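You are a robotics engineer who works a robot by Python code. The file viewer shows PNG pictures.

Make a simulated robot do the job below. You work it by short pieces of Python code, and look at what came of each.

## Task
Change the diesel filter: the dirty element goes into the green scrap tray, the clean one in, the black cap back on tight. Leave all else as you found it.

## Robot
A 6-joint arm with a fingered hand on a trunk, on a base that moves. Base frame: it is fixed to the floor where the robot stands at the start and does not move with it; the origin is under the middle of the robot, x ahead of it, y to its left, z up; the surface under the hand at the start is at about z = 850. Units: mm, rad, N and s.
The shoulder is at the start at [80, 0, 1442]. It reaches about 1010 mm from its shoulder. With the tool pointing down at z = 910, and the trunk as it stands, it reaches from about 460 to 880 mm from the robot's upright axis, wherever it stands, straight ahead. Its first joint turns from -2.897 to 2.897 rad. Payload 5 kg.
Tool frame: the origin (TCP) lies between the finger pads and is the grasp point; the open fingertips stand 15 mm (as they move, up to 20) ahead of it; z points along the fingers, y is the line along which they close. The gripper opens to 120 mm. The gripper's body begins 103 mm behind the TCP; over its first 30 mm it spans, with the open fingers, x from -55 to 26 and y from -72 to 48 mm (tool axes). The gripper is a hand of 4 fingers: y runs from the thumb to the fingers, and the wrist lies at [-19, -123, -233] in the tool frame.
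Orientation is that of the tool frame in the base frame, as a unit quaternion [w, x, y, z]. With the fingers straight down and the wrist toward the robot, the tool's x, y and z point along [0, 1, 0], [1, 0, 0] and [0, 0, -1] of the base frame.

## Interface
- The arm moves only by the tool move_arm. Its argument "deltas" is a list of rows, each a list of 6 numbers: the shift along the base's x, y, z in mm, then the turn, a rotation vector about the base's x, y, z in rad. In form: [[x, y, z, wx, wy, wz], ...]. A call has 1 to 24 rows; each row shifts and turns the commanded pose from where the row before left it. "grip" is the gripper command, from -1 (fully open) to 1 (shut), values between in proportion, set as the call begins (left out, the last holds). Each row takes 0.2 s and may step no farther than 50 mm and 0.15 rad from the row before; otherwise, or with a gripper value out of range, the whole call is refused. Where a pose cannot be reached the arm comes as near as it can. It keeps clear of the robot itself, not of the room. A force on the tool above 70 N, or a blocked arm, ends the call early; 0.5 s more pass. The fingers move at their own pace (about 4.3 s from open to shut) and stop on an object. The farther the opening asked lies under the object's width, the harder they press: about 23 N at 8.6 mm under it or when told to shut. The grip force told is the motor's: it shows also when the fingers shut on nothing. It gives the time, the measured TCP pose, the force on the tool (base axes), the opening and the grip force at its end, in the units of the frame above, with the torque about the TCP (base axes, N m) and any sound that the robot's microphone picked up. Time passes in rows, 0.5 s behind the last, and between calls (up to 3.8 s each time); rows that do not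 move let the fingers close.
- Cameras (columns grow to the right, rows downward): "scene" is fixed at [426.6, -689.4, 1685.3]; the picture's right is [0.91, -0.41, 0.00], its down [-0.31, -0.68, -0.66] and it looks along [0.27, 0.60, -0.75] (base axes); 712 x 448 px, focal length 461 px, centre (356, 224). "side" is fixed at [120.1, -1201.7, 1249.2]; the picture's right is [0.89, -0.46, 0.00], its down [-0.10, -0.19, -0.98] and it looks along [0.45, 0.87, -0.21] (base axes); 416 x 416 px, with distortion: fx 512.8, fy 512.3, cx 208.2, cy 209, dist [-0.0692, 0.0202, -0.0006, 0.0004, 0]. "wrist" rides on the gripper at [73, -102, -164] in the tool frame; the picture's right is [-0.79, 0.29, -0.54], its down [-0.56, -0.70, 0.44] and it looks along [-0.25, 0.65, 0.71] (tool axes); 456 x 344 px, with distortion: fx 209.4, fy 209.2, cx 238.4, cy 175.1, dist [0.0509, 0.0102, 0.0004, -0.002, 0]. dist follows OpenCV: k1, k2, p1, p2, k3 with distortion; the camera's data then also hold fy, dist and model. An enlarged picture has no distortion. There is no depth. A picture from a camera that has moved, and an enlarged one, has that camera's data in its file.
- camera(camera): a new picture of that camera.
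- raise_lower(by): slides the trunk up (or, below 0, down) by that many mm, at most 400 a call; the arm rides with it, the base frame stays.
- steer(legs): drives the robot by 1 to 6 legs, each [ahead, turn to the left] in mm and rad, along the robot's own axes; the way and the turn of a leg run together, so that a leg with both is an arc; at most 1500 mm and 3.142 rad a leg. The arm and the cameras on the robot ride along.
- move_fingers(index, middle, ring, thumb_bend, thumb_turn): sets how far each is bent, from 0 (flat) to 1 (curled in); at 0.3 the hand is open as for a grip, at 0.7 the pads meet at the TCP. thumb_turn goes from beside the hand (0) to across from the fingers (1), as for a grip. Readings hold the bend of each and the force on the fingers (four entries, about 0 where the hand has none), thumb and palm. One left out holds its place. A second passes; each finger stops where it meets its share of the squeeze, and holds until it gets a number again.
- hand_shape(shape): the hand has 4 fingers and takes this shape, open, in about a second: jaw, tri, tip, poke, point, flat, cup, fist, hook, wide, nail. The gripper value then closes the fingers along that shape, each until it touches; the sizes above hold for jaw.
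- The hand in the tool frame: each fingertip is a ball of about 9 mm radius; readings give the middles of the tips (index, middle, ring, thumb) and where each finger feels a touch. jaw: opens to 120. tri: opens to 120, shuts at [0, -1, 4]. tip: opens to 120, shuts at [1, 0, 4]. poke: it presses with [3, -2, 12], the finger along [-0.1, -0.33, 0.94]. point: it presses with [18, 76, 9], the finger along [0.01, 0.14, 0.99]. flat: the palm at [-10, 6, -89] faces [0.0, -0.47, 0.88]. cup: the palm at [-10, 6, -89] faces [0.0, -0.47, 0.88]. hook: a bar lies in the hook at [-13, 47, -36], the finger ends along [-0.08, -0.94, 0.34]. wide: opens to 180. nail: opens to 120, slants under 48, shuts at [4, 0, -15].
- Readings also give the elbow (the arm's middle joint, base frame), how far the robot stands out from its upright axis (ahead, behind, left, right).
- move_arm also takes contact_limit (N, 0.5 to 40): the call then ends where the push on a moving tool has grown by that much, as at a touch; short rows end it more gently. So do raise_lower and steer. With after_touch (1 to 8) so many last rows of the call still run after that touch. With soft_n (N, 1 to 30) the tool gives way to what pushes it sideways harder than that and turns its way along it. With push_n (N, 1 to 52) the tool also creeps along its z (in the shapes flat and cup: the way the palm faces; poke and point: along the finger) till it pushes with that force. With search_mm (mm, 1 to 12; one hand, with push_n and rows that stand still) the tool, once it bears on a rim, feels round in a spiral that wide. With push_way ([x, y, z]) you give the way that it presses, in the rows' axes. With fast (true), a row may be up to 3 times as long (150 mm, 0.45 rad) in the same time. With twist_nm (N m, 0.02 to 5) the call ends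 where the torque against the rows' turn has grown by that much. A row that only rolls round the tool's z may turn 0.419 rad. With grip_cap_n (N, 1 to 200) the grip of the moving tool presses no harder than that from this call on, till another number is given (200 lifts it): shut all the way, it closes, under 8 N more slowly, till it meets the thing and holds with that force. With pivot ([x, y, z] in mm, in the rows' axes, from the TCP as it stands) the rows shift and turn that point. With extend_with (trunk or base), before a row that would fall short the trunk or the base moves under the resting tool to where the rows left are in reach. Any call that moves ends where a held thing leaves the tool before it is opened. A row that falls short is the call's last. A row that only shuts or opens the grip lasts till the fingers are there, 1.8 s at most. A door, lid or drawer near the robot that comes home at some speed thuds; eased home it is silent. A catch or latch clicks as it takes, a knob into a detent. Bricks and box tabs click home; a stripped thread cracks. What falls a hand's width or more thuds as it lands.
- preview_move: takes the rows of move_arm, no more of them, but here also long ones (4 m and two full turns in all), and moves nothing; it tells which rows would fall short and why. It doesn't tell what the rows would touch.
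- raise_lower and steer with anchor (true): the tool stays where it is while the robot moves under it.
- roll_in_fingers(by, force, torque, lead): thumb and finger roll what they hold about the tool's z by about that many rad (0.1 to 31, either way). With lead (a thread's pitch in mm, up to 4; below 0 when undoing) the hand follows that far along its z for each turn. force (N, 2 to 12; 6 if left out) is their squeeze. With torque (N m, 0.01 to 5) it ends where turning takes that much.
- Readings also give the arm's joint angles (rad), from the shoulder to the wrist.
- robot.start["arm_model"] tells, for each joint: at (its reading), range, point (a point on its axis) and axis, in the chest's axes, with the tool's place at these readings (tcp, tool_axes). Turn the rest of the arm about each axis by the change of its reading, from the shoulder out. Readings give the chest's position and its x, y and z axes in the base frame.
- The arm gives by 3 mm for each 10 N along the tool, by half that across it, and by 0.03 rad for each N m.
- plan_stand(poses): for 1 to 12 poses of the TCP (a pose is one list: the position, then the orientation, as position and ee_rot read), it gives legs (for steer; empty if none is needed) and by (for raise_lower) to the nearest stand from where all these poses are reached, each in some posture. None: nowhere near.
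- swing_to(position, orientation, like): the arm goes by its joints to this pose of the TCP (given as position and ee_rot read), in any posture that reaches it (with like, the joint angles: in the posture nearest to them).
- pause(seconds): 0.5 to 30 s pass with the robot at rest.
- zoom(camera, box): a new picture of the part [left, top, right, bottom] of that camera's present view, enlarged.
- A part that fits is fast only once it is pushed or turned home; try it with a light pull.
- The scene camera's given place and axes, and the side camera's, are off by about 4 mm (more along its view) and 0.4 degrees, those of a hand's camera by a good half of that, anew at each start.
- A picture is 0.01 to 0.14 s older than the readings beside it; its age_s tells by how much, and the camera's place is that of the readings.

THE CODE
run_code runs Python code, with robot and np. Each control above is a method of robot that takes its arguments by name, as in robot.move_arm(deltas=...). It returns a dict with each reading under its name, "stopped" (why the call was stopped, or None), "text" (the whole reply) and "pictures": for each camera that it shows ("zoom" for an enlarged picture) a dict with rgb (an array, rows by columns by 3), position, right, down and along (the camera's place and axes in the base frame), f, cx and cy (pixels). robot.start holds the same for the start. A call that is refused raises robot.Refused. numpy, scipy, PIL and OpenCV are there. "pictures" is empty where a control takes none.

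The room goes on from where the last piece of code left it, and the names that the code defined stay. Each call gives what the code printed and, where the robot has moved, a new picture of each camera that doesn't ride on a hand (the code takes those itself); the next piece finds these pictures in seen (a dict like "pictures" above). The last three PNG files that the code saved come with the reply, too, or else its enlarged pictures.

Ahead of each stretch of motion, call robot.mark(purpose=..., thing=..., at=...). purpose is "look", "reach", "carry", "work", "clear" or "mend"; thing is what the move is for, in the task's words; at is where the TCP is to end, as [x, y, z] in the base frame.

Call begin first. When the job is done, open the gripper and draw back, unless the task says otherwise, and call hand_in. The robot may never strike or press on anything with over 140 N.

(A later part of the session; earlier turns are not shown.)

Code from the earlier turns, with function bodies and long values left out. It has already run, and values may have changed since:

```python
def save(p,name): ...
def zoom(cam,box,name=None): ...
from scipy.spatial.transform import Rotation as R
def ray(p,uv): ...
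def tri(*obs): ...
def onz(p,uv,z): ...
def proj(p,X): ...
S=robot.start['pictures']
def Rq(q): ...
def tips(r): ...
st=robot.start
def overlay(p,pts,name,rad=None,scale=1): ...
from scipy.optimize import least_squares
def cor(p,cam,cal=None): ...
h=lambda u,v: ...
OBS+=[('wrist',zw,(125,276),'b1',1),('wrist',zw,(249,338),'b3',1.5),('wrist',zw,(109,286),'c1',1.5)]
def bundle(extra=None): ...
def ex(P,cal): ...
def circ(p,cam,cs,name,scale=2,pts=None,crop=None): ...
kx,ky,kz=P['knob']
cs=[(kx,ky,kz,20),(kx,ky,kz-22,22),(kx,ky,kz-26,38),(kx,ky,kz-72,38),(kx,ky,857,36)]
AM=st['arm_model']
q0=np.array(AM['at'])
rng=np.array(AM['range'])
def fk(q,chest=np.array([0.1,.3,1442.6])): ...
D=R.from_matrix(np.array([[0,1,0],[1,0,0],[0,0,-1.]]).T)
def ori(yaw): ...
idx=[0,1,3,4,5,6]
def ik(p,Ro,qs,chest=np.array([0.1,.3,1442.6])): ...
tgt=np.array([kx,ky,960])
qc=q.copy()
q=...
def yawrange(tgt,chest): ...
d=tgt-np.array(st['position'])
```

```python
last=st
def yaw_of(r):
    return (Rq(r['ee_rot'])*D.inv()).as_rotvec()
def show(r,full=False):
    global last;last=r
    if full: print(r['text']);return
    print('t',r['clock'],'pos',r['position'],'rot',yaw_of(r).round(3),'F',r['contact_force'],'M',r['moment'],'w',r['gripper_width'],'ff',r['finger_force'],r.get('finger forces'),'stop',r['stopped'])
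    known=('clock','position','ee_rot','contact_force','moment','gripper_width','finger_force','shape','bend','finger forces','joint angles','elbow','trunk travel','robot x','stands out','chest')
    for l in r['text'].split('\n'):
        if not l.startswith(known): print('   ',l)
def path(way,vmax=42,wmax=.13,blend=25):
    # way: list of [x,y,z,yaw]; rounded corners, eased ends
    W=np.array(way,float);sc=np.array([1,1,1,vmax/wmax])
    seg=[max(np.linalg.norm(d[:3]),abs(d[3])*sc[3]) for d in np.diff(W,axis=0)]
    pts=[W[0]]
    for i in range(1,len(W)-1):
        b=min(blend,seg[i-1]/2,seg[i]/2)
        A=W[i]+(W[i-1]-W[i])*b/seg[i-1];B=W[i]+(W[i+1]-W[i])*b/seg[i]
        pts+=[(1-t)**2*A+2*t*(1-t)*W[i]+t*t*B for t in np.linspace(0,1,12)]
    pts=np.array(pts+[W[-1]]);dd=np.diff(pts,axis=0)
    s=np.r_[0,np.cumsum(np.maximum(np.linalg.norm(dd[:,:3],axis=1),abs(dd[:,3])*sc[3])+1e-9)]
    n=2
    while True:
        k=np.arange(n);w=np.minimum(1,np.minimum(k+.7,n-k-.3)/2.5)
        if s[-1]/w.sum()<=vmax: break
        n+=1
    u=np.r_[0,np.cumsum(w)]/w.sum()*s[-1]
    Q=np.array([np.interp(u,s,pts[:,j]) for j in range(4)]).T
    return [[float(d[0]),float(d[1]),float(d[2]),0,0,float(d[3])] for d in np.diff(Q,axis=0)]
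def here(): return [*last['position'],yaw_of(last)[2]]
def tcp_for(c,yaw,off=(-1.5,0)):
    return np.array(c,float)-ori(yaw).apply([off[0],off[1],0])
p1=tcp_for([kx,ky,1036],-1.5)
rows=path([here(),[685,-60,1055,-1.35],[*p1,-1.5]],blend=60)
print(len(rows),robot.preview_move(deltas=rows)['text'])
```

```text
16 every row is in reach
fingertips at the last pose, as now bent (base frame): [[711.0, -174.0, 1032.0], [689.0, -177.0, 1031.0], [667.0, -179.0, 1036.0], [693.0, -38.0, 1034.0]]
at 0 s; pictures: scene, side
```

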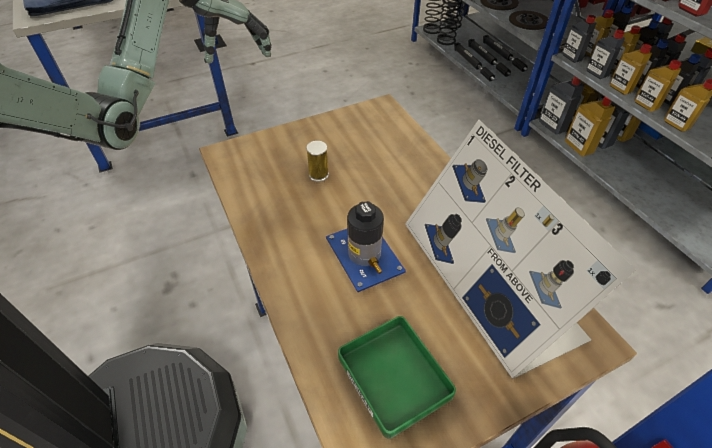

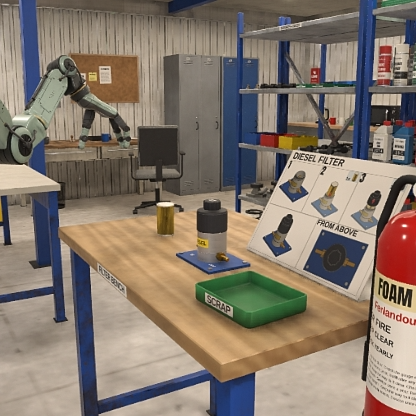

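```python
robot.mark(purpose='reach',thing='black cap',at=[float(kx),float(ky),970.])
r=robot.hand_shape(shape='tri');show(r)
r=robot.move_arm(deltas=rows);show(r,True)
r1=r;T1=tips(r)
def boxat(cam,X,hw):
    base=S[cam] if cam!='wrist' else robot.camera(camera='wrist')['pictures']['wrist']
    u=proj(cor(base,cam),np.array(X,float))[0]
    return [float(u[0]-hw),float(u[1]-hw),float(u[0]+hw),float(u[1]+hw)]
y1=zoom('scene',boxat('scene',[kx,ky,1015],50));circ(y1,'scene',[(kx,ky,kz,20)],'a.png',pts=T1)
y2=zoom('side',boxat('side',[kx,ky,1015],40));circ(y2,'side',[(kx,ky,kz,20)],'b.png',pts=T1)
y3=zoom('wrist',[130,150,370,340]);circ(y3,'wrist',cs,'c.png',pts=T1)
```

```text
t 0.9 pos [577.5, 422.0, 1107.4] rot [ 0.001 -0.001 -0.001] F [-0.3, 0.2, -0.2] M [-0.02, 0.02, 0.0] w 118.6 ff 0.0 [0.0, 0.0, 0.0, 0.0, 0.1, 0.0] stop None
    fingertips: [[11.4, 67.9, 4.3], [-10.8, 69.6, 4.7], [-32.1, -7.8, -62.8], [0.0, -69.8, 1.5]]
clock: 4.6
position: [699.0, -106.7, 1035.2]
ee_rot: [0.0, 0.999, 0.037, 0.0]
contact_force: [0.0, 0.5, -0.6]
moment: [0.01, -0.02, 0.03]
gripper_width: 118.6
finger_force: 0.0
shape: tri
bend: [0.31, 0.3, 0.95, 0.3, 0.97]
finger forces: [0.0, 0.0, 0.0, 0.1, 0.0, 0.0]
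fingertips: [[11.4, 67.9, 4.3], [-10.8, 69.6, 4.7], [-32.4, -8.2, -65.9], [0.0, -69.8, 1.5]]
joint angles: [-0.024, 0.639, 0.0, 1.433, -0.7, -1.937, 1.215]
elbow: [355.6, 5.4, 1138.9]
joints allow a turn about the tool's z of: [0.175, -3.142]
trunk travel left (down, up): [-722.0, 118.0]
robot x, y, heading: [-2.2, -2.1, 0.002]
stands out: [781.0, 296.0, 338.0, 338.0]
chest position: [0.1, -0.2, 1442.6]
chest axes: [[1.0, 0.0, -0.0001], [0.0, 1.0, 0.0002], [0.0001, -0.0002, 1.0]]
at 5 s; pictures: scene, side, a.png, b.png, c.png
```

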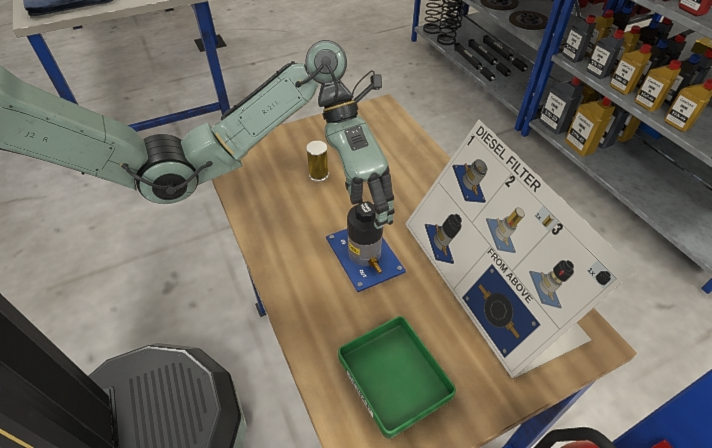

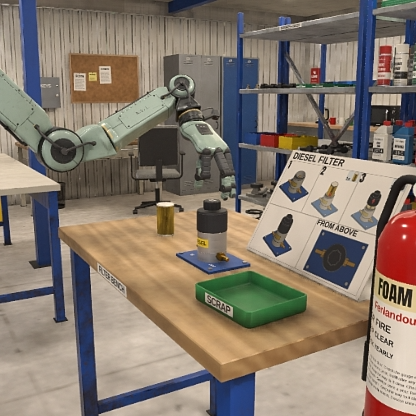

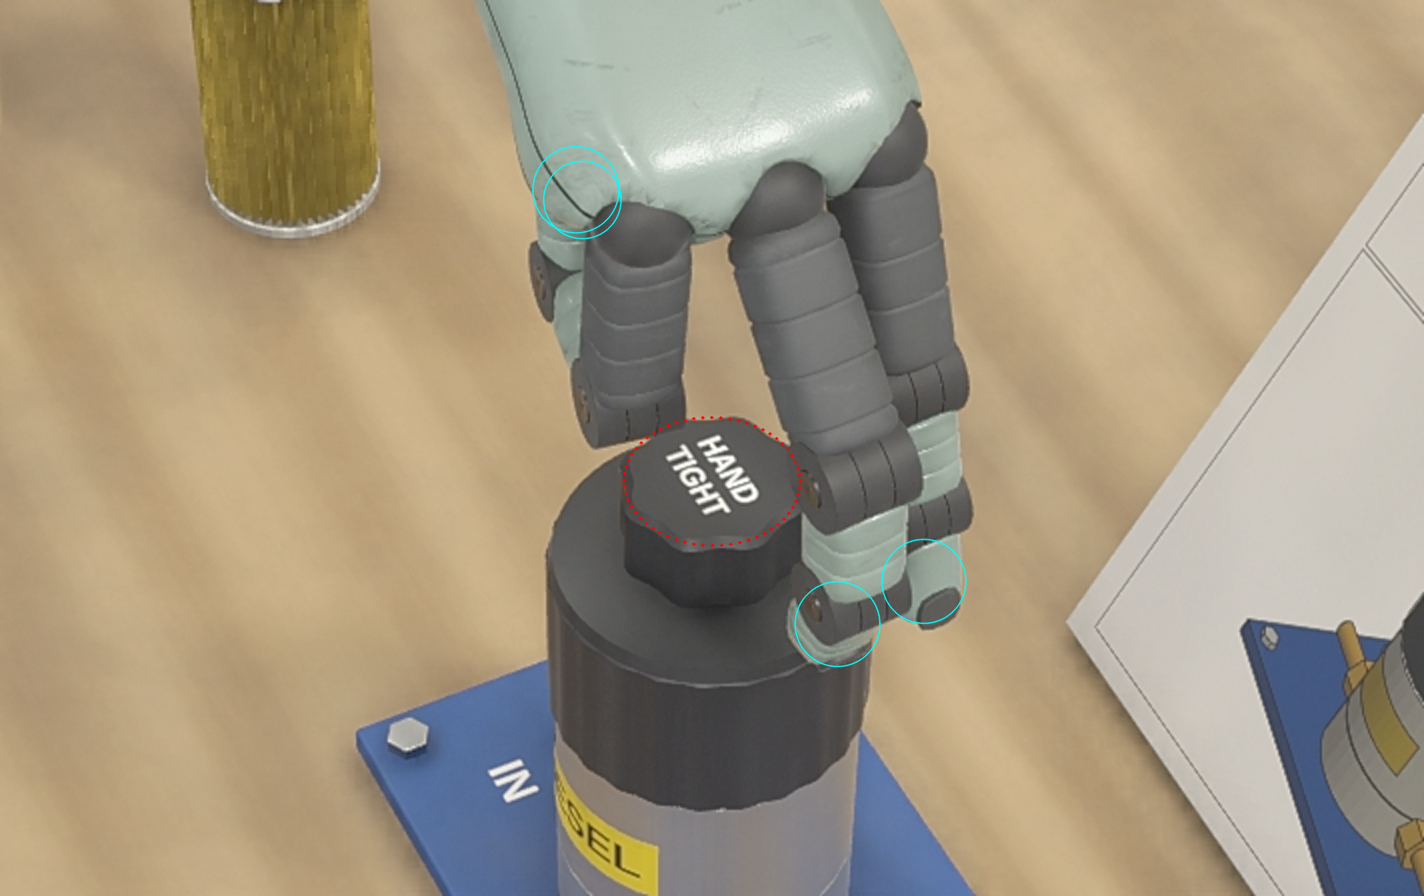

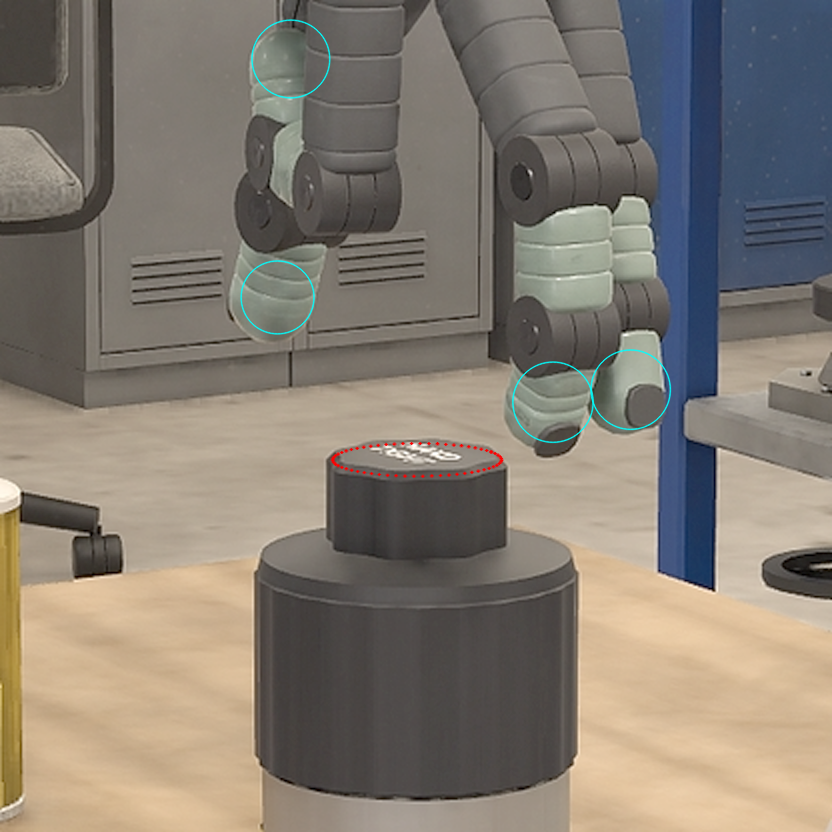

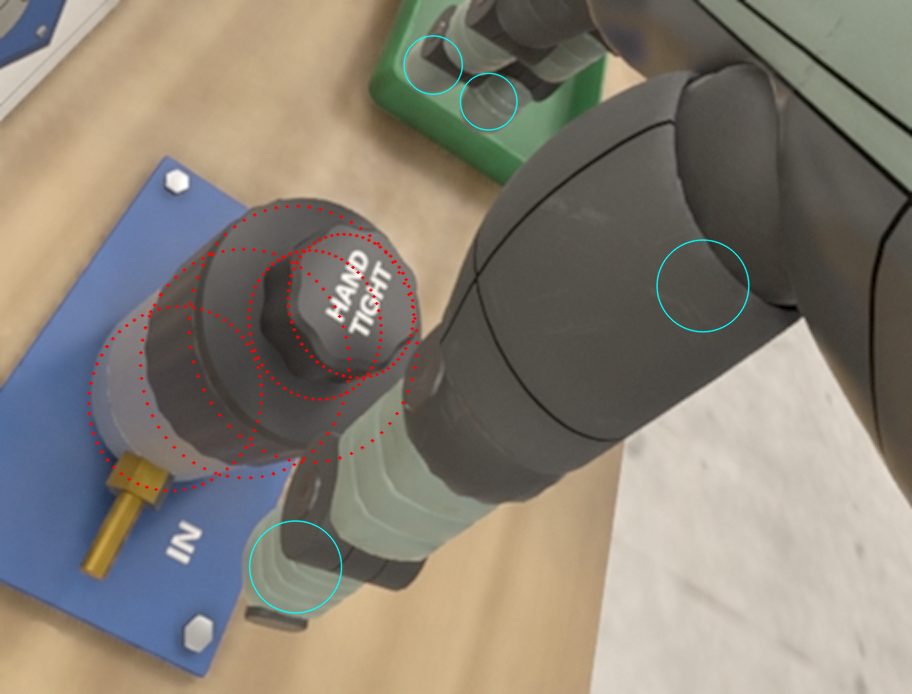

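```python
OBS+=[('wrist',y3,h(357,296),'knob',.5),('wrist',y3,h(177,180),'b2',.5),('wrist',y3,h(200,633),'b1',.5),('wrist',y3,h(168,155),'c2',.8),('wrist',y3,h(207,676),'c1',.8),
      ('scene',y1,h(922,583),T1[0],1),('scene',y1,h(831,622),T1[1],1.2),('side',y2,h(629,394),T1[0],1),('side',y2,h(547,406),T1[1],1),('side',y2,h(273,299),T1[3],1),('side',y2,h(290,62),T1[2],1.2)]
P=bundle(ex)
kx,ky,kz=P['knob']
cs=[(kx,ky,kz,20),(kx,ky,kz-26,38.5),(kx,ky,kz-72,38.5),(kx,ky,857,37)]
circ(y3,'wrist',cs,'c.png',pts=T1)
```

```text
cost 12.43554267314101 104
scene [-0.12 -0.59 -0.6 ] [-1.9 -1.2 -7.5]
side [ 0.13 -0.2  -0.06] [-0.6 -1.1  1.1]
wrist [-0.28 -0.07 -0.28] [ 0.9 -1.2  1.5]
b1 [643.7 -37.1 862.7] [0.5 0.6 0.8]
b2 [ 748.9 -179.7  862.7] [0.7 0.8 0.8]
b3 [ 650.6 -184.8  862.7] [0.7 0.9 0.9]
c1 [632.6 -27.4 857.8] [0.6 0.7 0.8]
c2 [ 759.4 -190.1  857.8] [0.8 0.9 0.9]
c3 [ 641.6 -196.3  857.7] [0.7 1.  0.9]
eb [693.8 186.5 851.1] [0.9 1.8 1.5]
et [693.8 186.5 944.9] [0.9 1.8 1.1]
knob [ 696.2 -108.  1005.9] [0.5 0.6 0.6]
[('wrist', 'tip', [0.5, -1.4])]
at 5 s; pictures: c.png
```

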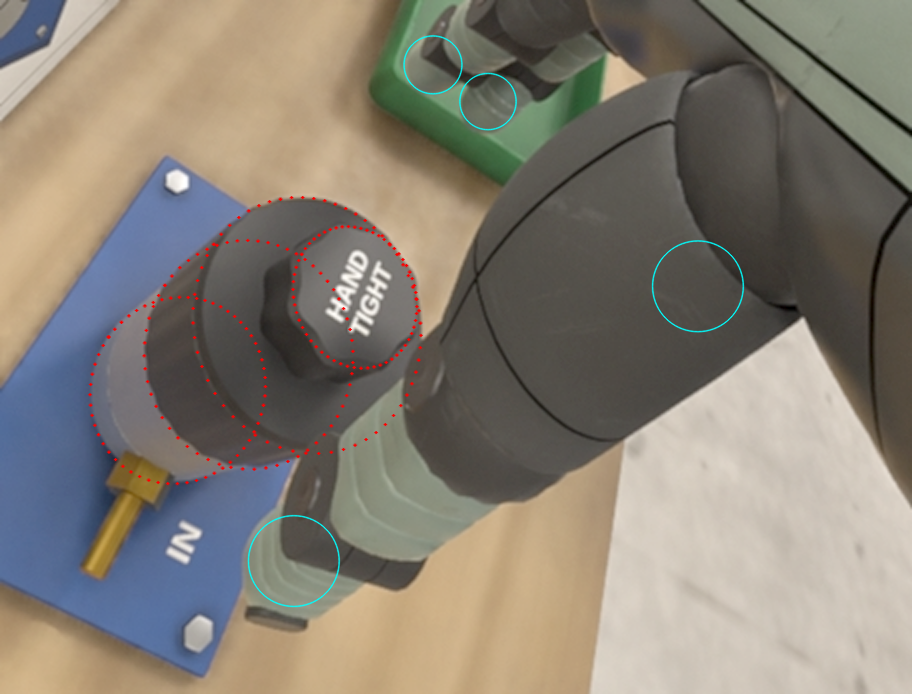

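```python
kn=tri((cor(y1,'scene'),h(630,400)),(cor(y2,'side'),h(350,192)));print(kn,Rq(r1['ee_rot']).inv().apply(kn[0]-r1['position']))
rows=path([here(),[kx,ky,1005,-1.62],[kx,ky,971,-1.8]],vmax=25,wmax=.12)
r=robot.move_arm(deltas=rows,grip=-0.6);show(r,True)
r=robot.move_arm(deltas=[[0]*6],grip=1);show(r,True)
y2=zoom('side',boxat('side',[kx,ky,980],40));circ(y2,'side',[],'b.png',pts=tips(r))
y3=zoom('wrist',[130,130,370,320]);circ(y3,'wrist',[],'c.png',pts=tips(r))
```

```text
(array([ 662.1, -140.1, 1076.1]), [0.0, 0.0]) [-39.26958904  30.57890411 -40.9       ]
clock: 6.0
position: [695.2, -108.1, 972.8]
ee_rot: [0.002, 0.993, -0.115, -0.001]
contact_force: [-0.3, -0.7, -0.3]
moment: [-0.02, 0.01, 0.06]
gripper_width: 94.1
finger_force: 0.1
shape: tri
bend: [0.38, 0.38, 0.95, 0.39, 0.98]
finger forces: [0.0, 0.0, 0.0, 0.0, 0.1, 0.0]
fingertips: [[11.3, 56.9, 5.4], [-12.0, 56.8, 4.7], [-33.1, -8.0, -64.9], [0.0, -56.5, 4.7]]
joint angles: [-0.026, 0.686, 0.0, 1.152, -0.677, -1.939, 1.607]
elbow: [367.5, 6.4, 1151.3]
joints allow a turn about the tool's z of: [0.175, -3.665]
trunk travel left (down, up): [-722.0, 118.0]
robot x, y, heading: [-2.2, -2.1, 0.002]
stands out: [814.0, 296.0, 338.0, 338.0]
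chest position: [0.1, 0.1, 1442.6]
chest axes: [[1.0, 0.0, 0.0], [0.0, 1.0, 0.0], [0.0, 0.0, 1.0]]
clock: 7.9
position: [694.8, -108.3, 972.5]
ee_rot: [0.001, 0.993, -0.115, -0.002]
contact_force: [-1.9, 1.1, 0.4]
mean force: [-0.15, -0.39, -0.21]
moment: [0.06, -0.01, -0.06]
gripper_width: 66.3
finger_force: 23.4
shape: tri
bend: [0.48, 0.48, 0.98, 0.48, 1.0]
finger forces: [12.0, 9.3, 0.0, 0.1, 22.3, 0.0]
fingertips: [[11.2, 43.5, 4.9], [-12.4, 41.5, 4.0], [-33.4, -8.7, -71.7], [-0.7, -43.6, 3.7]]
touch: [[10.6, 36.3, 5.0], [-8.8, 36.3, 3.6], -, [1.6, -36.6, 3.6]]
joint angles: [-0.024, 0.686, 0.0, 1.154, -0.675, -1.939, 1.606]
elbow: [367.5, 6.4, 1151.3]
joints allow a turn about the tool's z of: [0.175, -3.665]
trunk travel left (down, up): [-722.0, 118.0]
robot x, y, heading: [-2.2, -2.1, 0.002]
stands out: [814.0, 296.0, 338.0, 338.0]
chest position: [-0.0, 0.1, 1442.6]
chest axes: [[1.0, 0.0001, 0.0], [-0.0001, 1.0, 0.0], [0.0, 0.0, 1.0]]
at 8 s; pictures: scene, side, b.png, c.png
```

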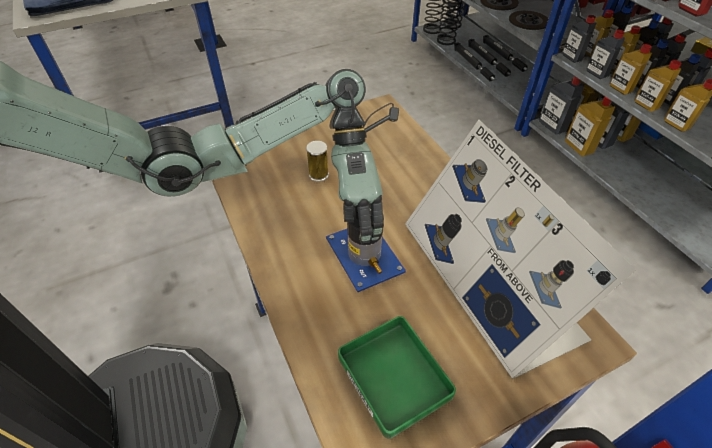

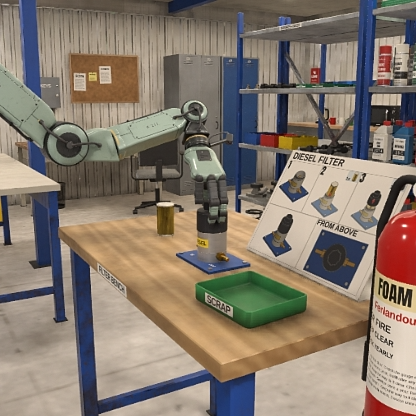

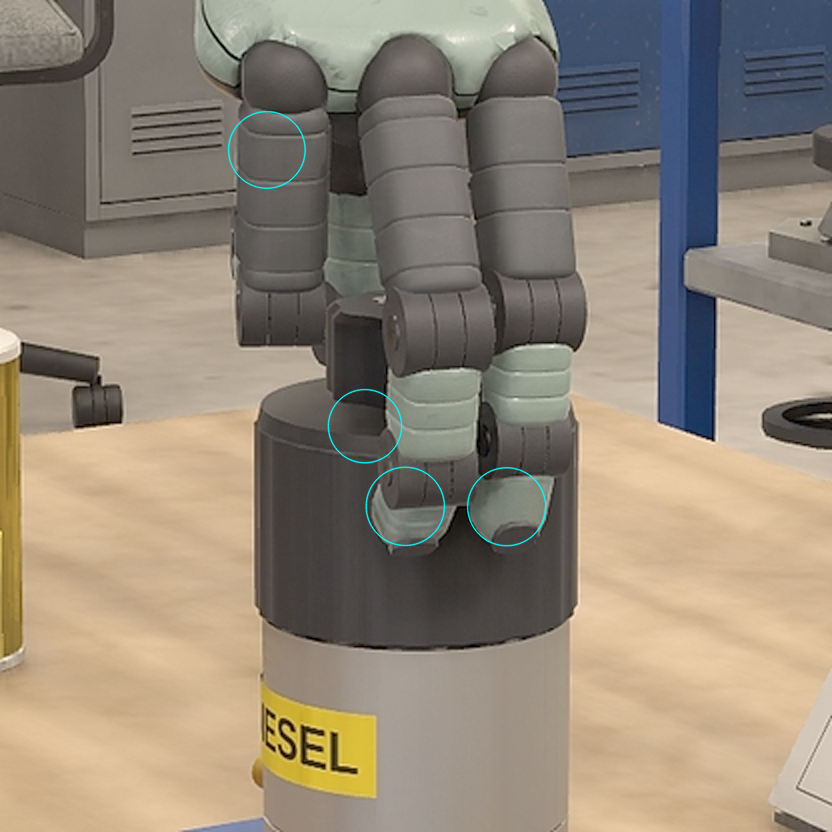

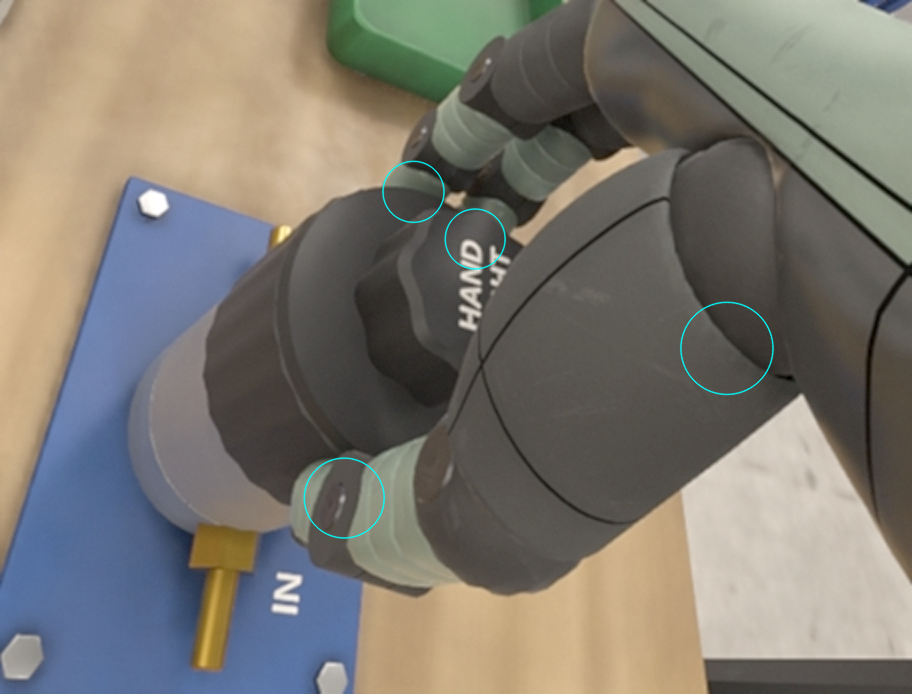

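```python
robot.mark(purpose='work',thing='black cap',at=[float(kx),float(ky),974.])
def piv(): return [float(kx-last['position'][0]),float(ky-last['position'][1]),0.]
wA=y3
rows=[[0,0,a*3/6.283,0,0,a] for a in(.04,.08,.1,.12,.13,.13)]
r=robot.move_arm(deltas=rows,pivot=piv(),twist_nm=2.5);show(r)
y3=zoom('wrist',[130,130,370,320]);circ(y3,'wrist',[],'c.png',pts=tips(r))
```

```text
t 9.7 pos [695.1, -108.6, 972.8] rot [ 0.     0.003 -1.201] F [2.7, -0.7, 0.2] M [0.01, -0.01, -0.05] w 64.5 ff 23.5 [12.2, 10.9, 0.0, 0.0, 23.0, 0.1] stop None
    fingertips: [[12.0, 41.8, 4.3], [-12.4, 41.5, 4.0], [-33.1, -4.9, -77.9], [-0.5, -43.4, 3.9]]
    touch: [[12.3, 36.1, 4.8], [-9.0, 37.1, 3.9], -, [0.5, -37.9, 3.6]]
    joints allow a turn about the tool's z of: [0.698, -3.142]
at 10 s; pictures: scene, side, c.png
```

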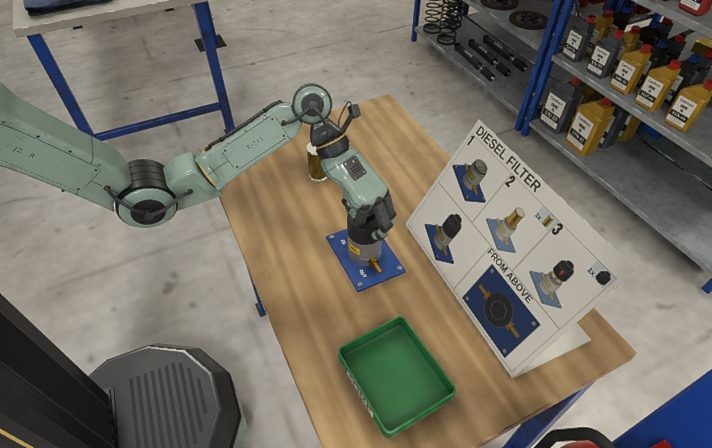

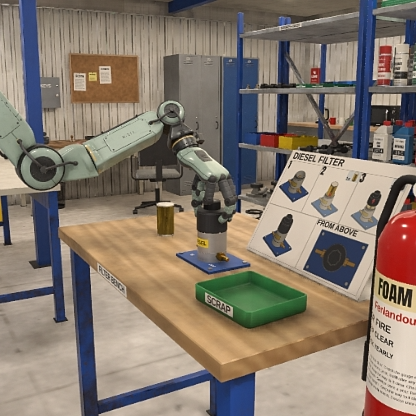

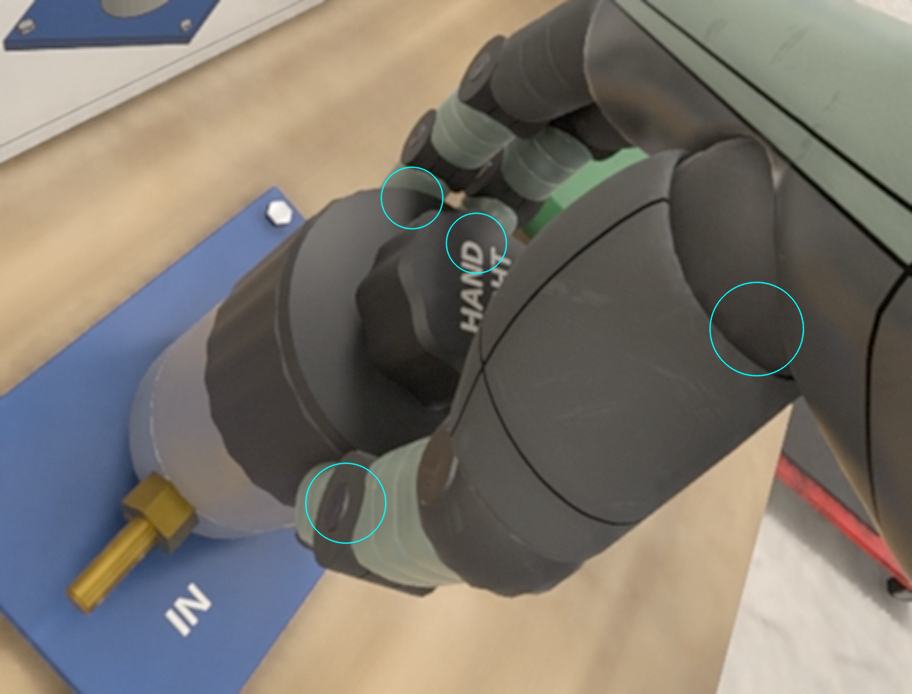

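```python
A=[.08]+[.148]*18+[.1,.06]
rows=[[0,0,a*3.5/6.283,0,0,a] for a in A]
r=robot.move_arm(deltas=rows,pivot=piv(),twist_nm=1.5);show(r)
y3=zoom('wrist',[130,130,370,320]);circ(y3,'wrist',[],'c.png',pts=tips(r))
y2=zoom('side',boxat('side',[kx,ky,950],35));circ(y2,'side',cs,'b.png')
```

```text
t 14.2 pos [699.5, -109.0, 974.1] rot [-0.002  0.002  1.697] F [-1.7, 1.0, -0.8] M [-0.07, -0.03, -0.03] w 64.4 ff 22.8 [12.6, 9.5, 0.0, 0.1, 22.7, 0.1] stop None
    fingertips: [[12.0, 41.8, 4.3], [-12.4, 41.5, 4.0], [-33.1, -4.9, -77.9], [1.4, -43.6, 4.3]]
    touch: [[11.8, 36.1, 4.9], [-8.4, 35.9, 4.4], -, [1.9, -36.7, 4.1]]
    joints allow a turn about the tool's z of: [3.665, -0.175]
at 14 s; pictures: scene, side, c.png, b.png
```

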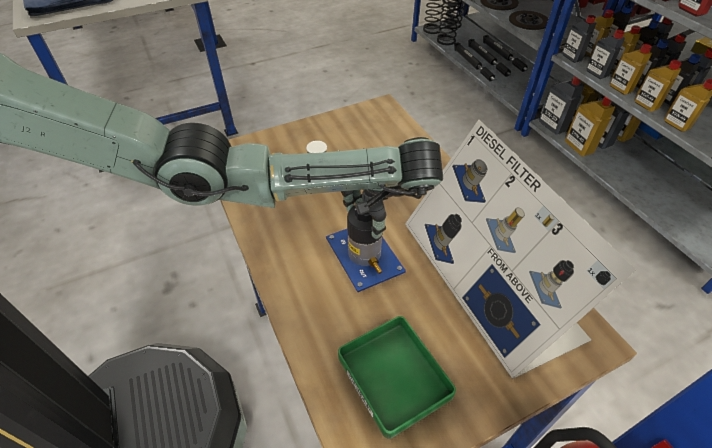

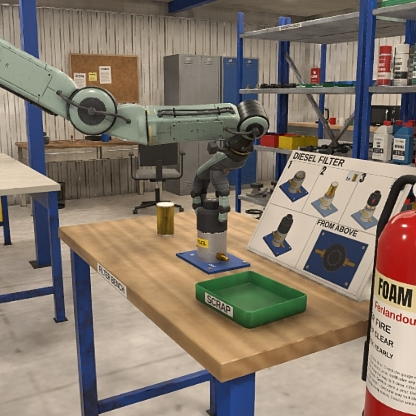

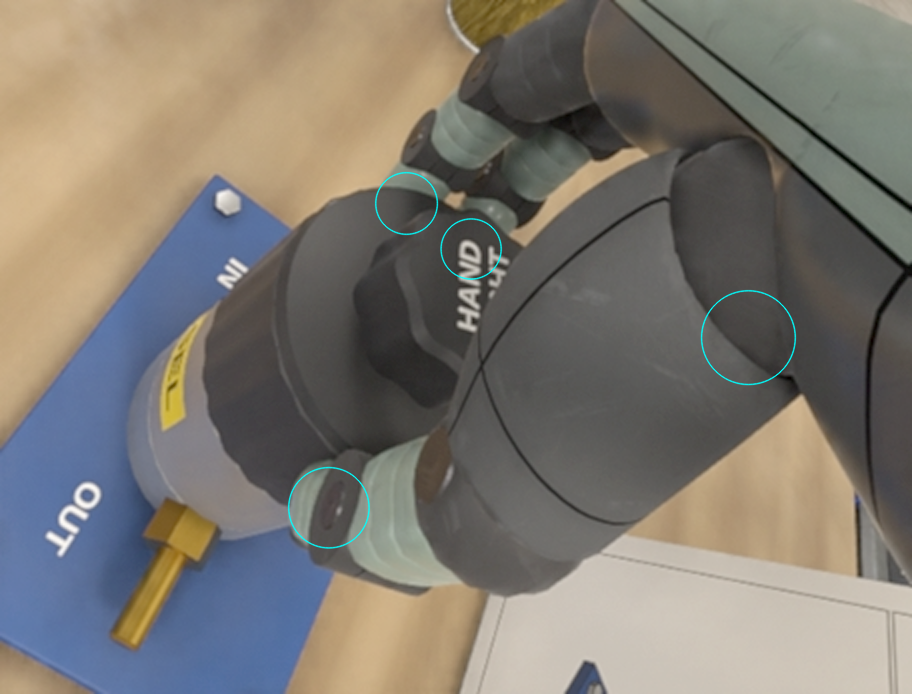

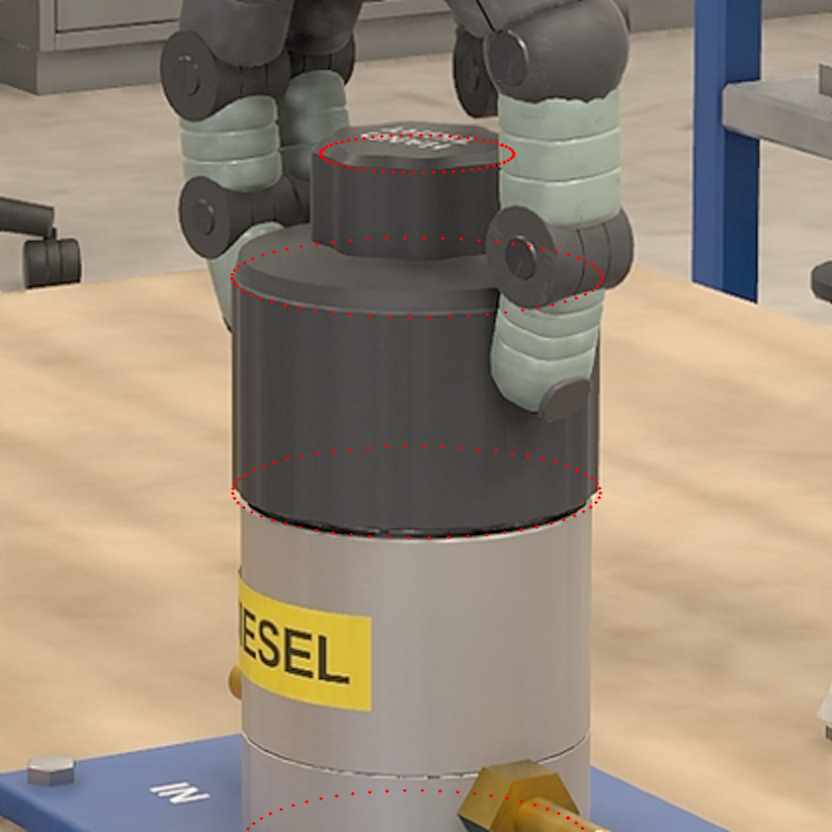

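```python
def pivt(off=(1.3,-.5)): return [float(v) for v in (ori(yaw_of(last)[2]).apply([off[0],off[1],0]))[:2]]+[0.]
def turnrows(a,wmax=.148,pitch=0,extra=0):
    n=2
    while True:
        k=np.arange(n);w=np.minimum(1,np.minimum(k+1,n-k)/2)
        if abs(a)/w.sum()<=wmax: break
        n+=1
    w=w/w.sum()
    return [[0,0,float(x*(a*pitch/6.283+extra)),0,0,float(x*a)] for x in w]
robot.mark(purpose='reach',thing='black cap',at=[float(kx),float(ky),973.])
r=robot.move_arm(deltas=[[0]*6]+turnrows(-3.5,.3),grip=-0.55,pivot=pivt());show(r)
```

```text
t 18.6 pos [695.3, -111.0, 973.4] rot [ 0.002  0.002 -1.797] F [0.1, 0.7, -0.7] M [0.02, 0.0, 0.0] w 93.5 ff 0.1 [0.0, 0.0, 0.0, 0.1, 0.0, 0.1] stop None
    fingertips: [[10.8, 55.0, 4.6], [-11.9, 55.3, 5.2], [-32.7, -8.5, -65.3], [-0.1, -57.1, 3.6]]
    joints allow a turn about the tool's z of: [0.175, -3.665]
at 19 s; pictures: scene, side
```

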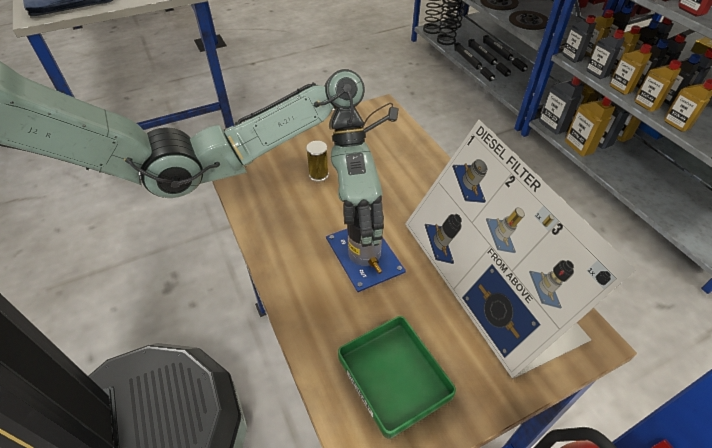

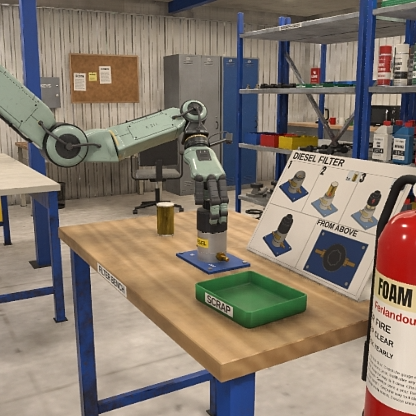

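```python
print(r['text'])
y3=zoom('wrist',[130,130,370,320]);circ(y3,'wrist',[(x,y,z+(1.7 if z>900 else 0),rr) for x,y,z,rr in cs]+[(*P[b],5) for b in('b1','b2')],'c.png',pts=tips(r))
y2=zoom('side',boxat('side',[kx,ky,980],40));circ(y2,'side',[],'b.png',pts=tips(r))
```

```text
clock: 18.6
position: [695.3, -111.0, 973.4]
ee_rot: [-0.001, 0.994, -0.113, 0.0]
contact_force: [0.1, 0.7, -0.7]
moment: [0.02, 0.0, 0.0]
gripper_width: 93.5
finger_force: 0.1
shape: tri
bend: [0.39, 0.39, 0.95, 0.38, 0.98]
finger forces: [0.0, 0.0, 0.0, 0.1, 0.0, 0.1]
fingertips: [[10.8, 55.0, 4.6], [-11.9, 55.3, 5.2], [-32.7, -8.5, -65.3], [-0.1, -57.1, 3.6]]
joint angles: [-0.023, 0.681, 0.0, 1.168, -0.675, -1.941, 1.599]
elbow: [364.5, 8.1, 1152.8]
joints allow a turn about the tool's z of: [0.175, -3.665]
trunk travel left (down, up): [-722.0, 118.0]
robot x, y, heading: [-2.2, -2.1, 0.002]
stands out: [812.0, 296.0, 338.0, 338.0]
chest position: [-0.1, 0.1, 1442.6]
chest axes: [[1.0, 0.0, 0.0001], [0.0, 1.0, 0.0], [-0.0001, 0.0, 1.0]]
at 19 s; pictures: c.png, b.png
```

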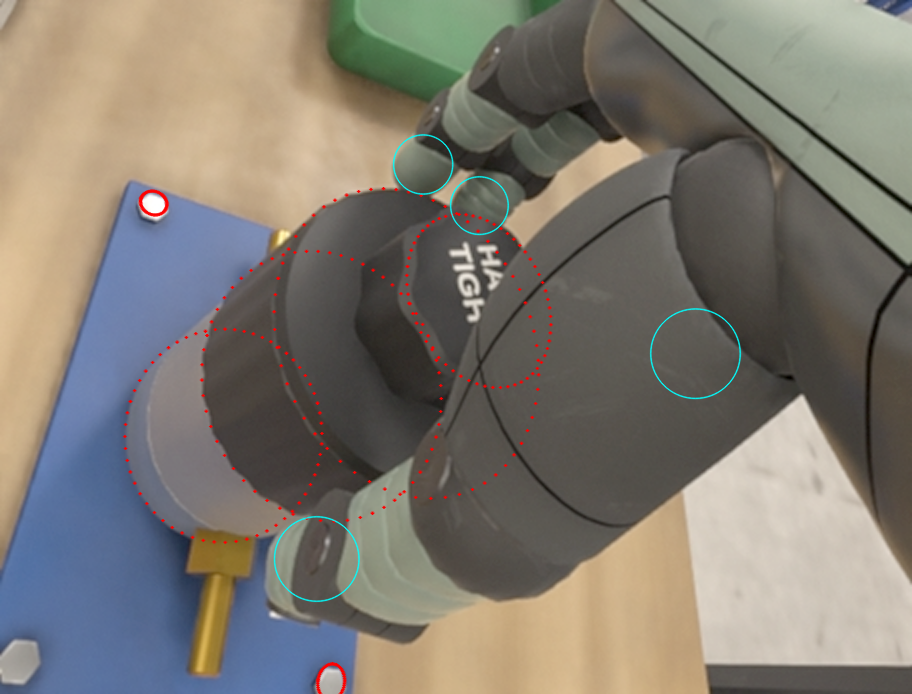

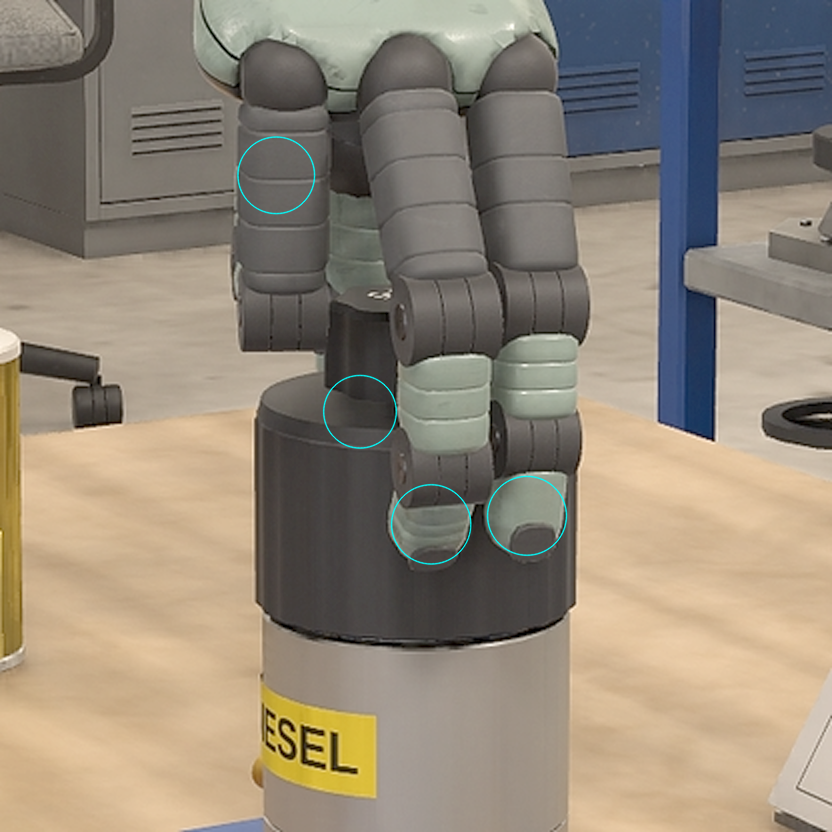

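```python
r=robot.move_arm(deltas=[[0,1.5,-2,0,0,0]]+[[0]*6]*6,grip=1);show(r)
robot.mark(purpose='work',thing='black cap',at=[float(kx),float(ky),975.])
rows=turnrows(3.1,.148,pitch=3,extra=1.5);print(len(rows))
r=robot.move_arm(deltas=rows,pivot=pivt((1,0)),twist_nm=1.5);show(r)
y3=zoom('wrist',[130,130,370,320]);circ(y3,'wrist',[],'c.png',pts=tips(r))
y2=zoom('side',boxat('side',[kx,ky,950],35));circ(y2,'side',cs,'b.png')
```

```text
t 20.5 pos [695.0, -108.4, 970.8] rot [ 0.002  0.005 -1.795] F [0.1, -2.0, -0.6] M [0.01, -0.01, 0.02] w 66.4 ff 22.7 [11.0, 11.3, 0.1, 0.0, 21.7, 0.0] stop None
    mean force: [-0.31, -0.62, 0.08]
    fingertips: [[10.7, 42.0, 4.5], [-11.7, 41.4, 5.1], [-32.4, -8.3, -71.5], [1.2, -44.3, 4.2]]
    touch: [[8.9, 36.6, 5.4], [-10.7, 35.1, 4.4], -, [-1.0, -37.5, 4.7]]
    joints allow a turn about the tool's z of: [0.175, -3.665]
22
t 25.3 pos [698.4, -108.6, 972.7] rot [-0.002 -0.002  1.306] F [3.5, -0.6, -2.0] M [-0.03, -0.02, -0.02] w 63.7 ff 22.9 [10.4, 11.6, 0.1, 0.0, 22.3, 0.1] stop None
    fingertips: [[12.4, 42.2, 5.7], [-10.7, 40.8, 4.7], [-32.5, -5.0, -78.2], [0.1, -44.5, 2.7]]
    touch: [[8.7, 36.4, 4.4], [-10.6, 34.6, 4.9], -, [-0.7, -38.5, 2.6]]
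    joints allow a turn about the tool's z of: [3.316, -0.524]
at 25 s; pictures: scene, side, c.png, b.png
```

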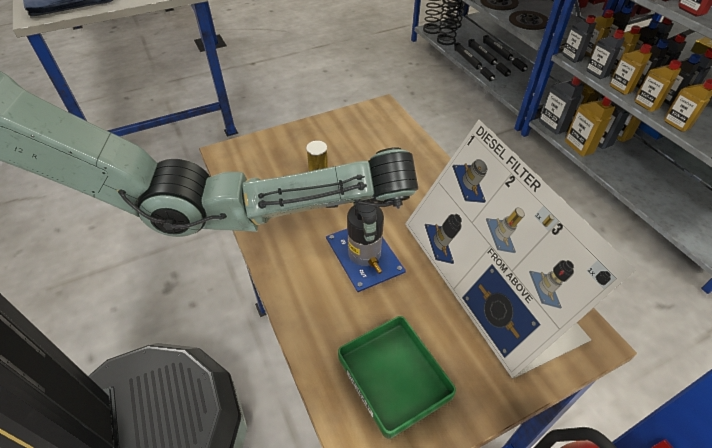

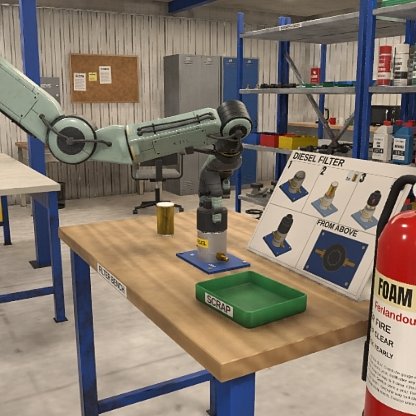

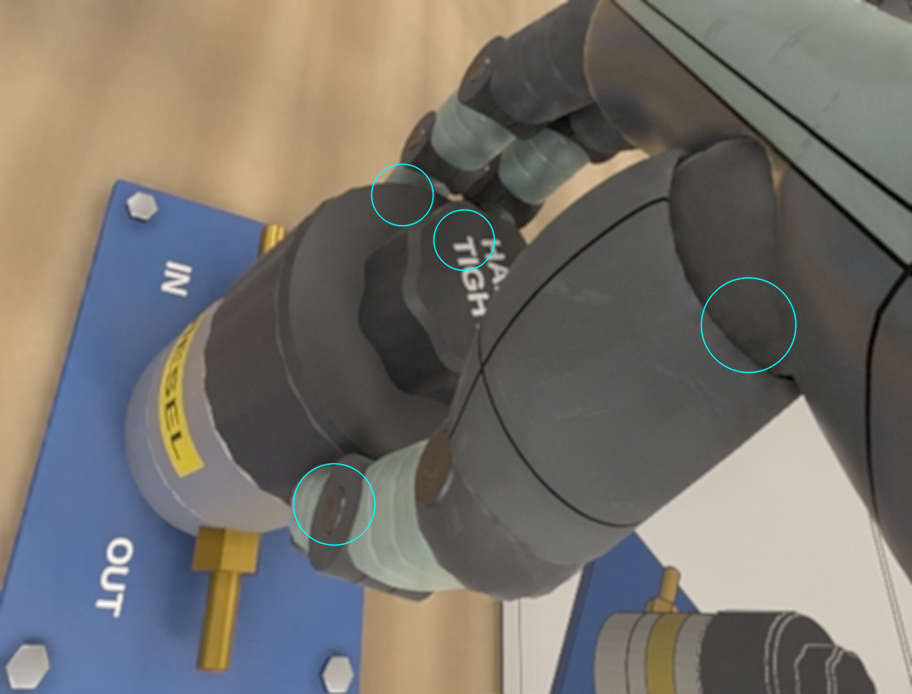

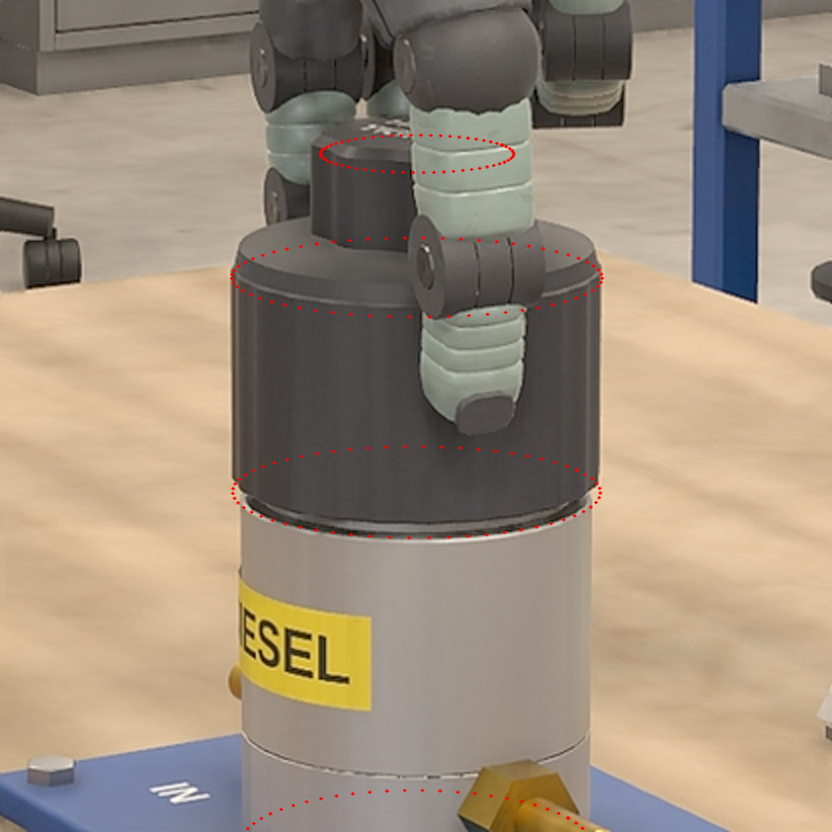

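```python
r=robot.move_arm(deltas=[[0,0,1.2,0,0,0]]*5+[[0]*6]*2,contact_limit=5);show(r)
y2=zoom('side',boxat('side',[kx,ky,950],35));circ(y2,'side',cs,'b.png')
```

```text
t 26.8 pos [698.6, -108.6, 972.7] rot [ 0.    -0.003  1.304] F [0.5, 0.0, -1.3] M [-0.03, 0.0, -0.01] w 62.9 ff 23.1 [10.5, 11.4, 0.1, 0.1, 22.5, 0.0] stop stopped in row 5: the force on the tool changed by as much as was asked; the commanded pose now lies on the row's line, as far along as the tool got
    fingertips: [[12.4, 42.2, 5.7], [-10.7, 40.8, 4.7], [-32.5, -5.0, -78.2], [0.1, -44.5, 2.7]]
    touch: [[9.2, 36.2, 5.1], [-9.6, 34.9, 5.1], -, [-0.9, -38.1, 3.1]]
    joints allow a turn about the tool's z of: [3.316, -0.524]
    stopped in row 5: the force on the tool changed by as much as was asked; the commanded pose now lies on the row's line, as far along as the tool got
at 27 s; pictures: scene, side, b.png
```

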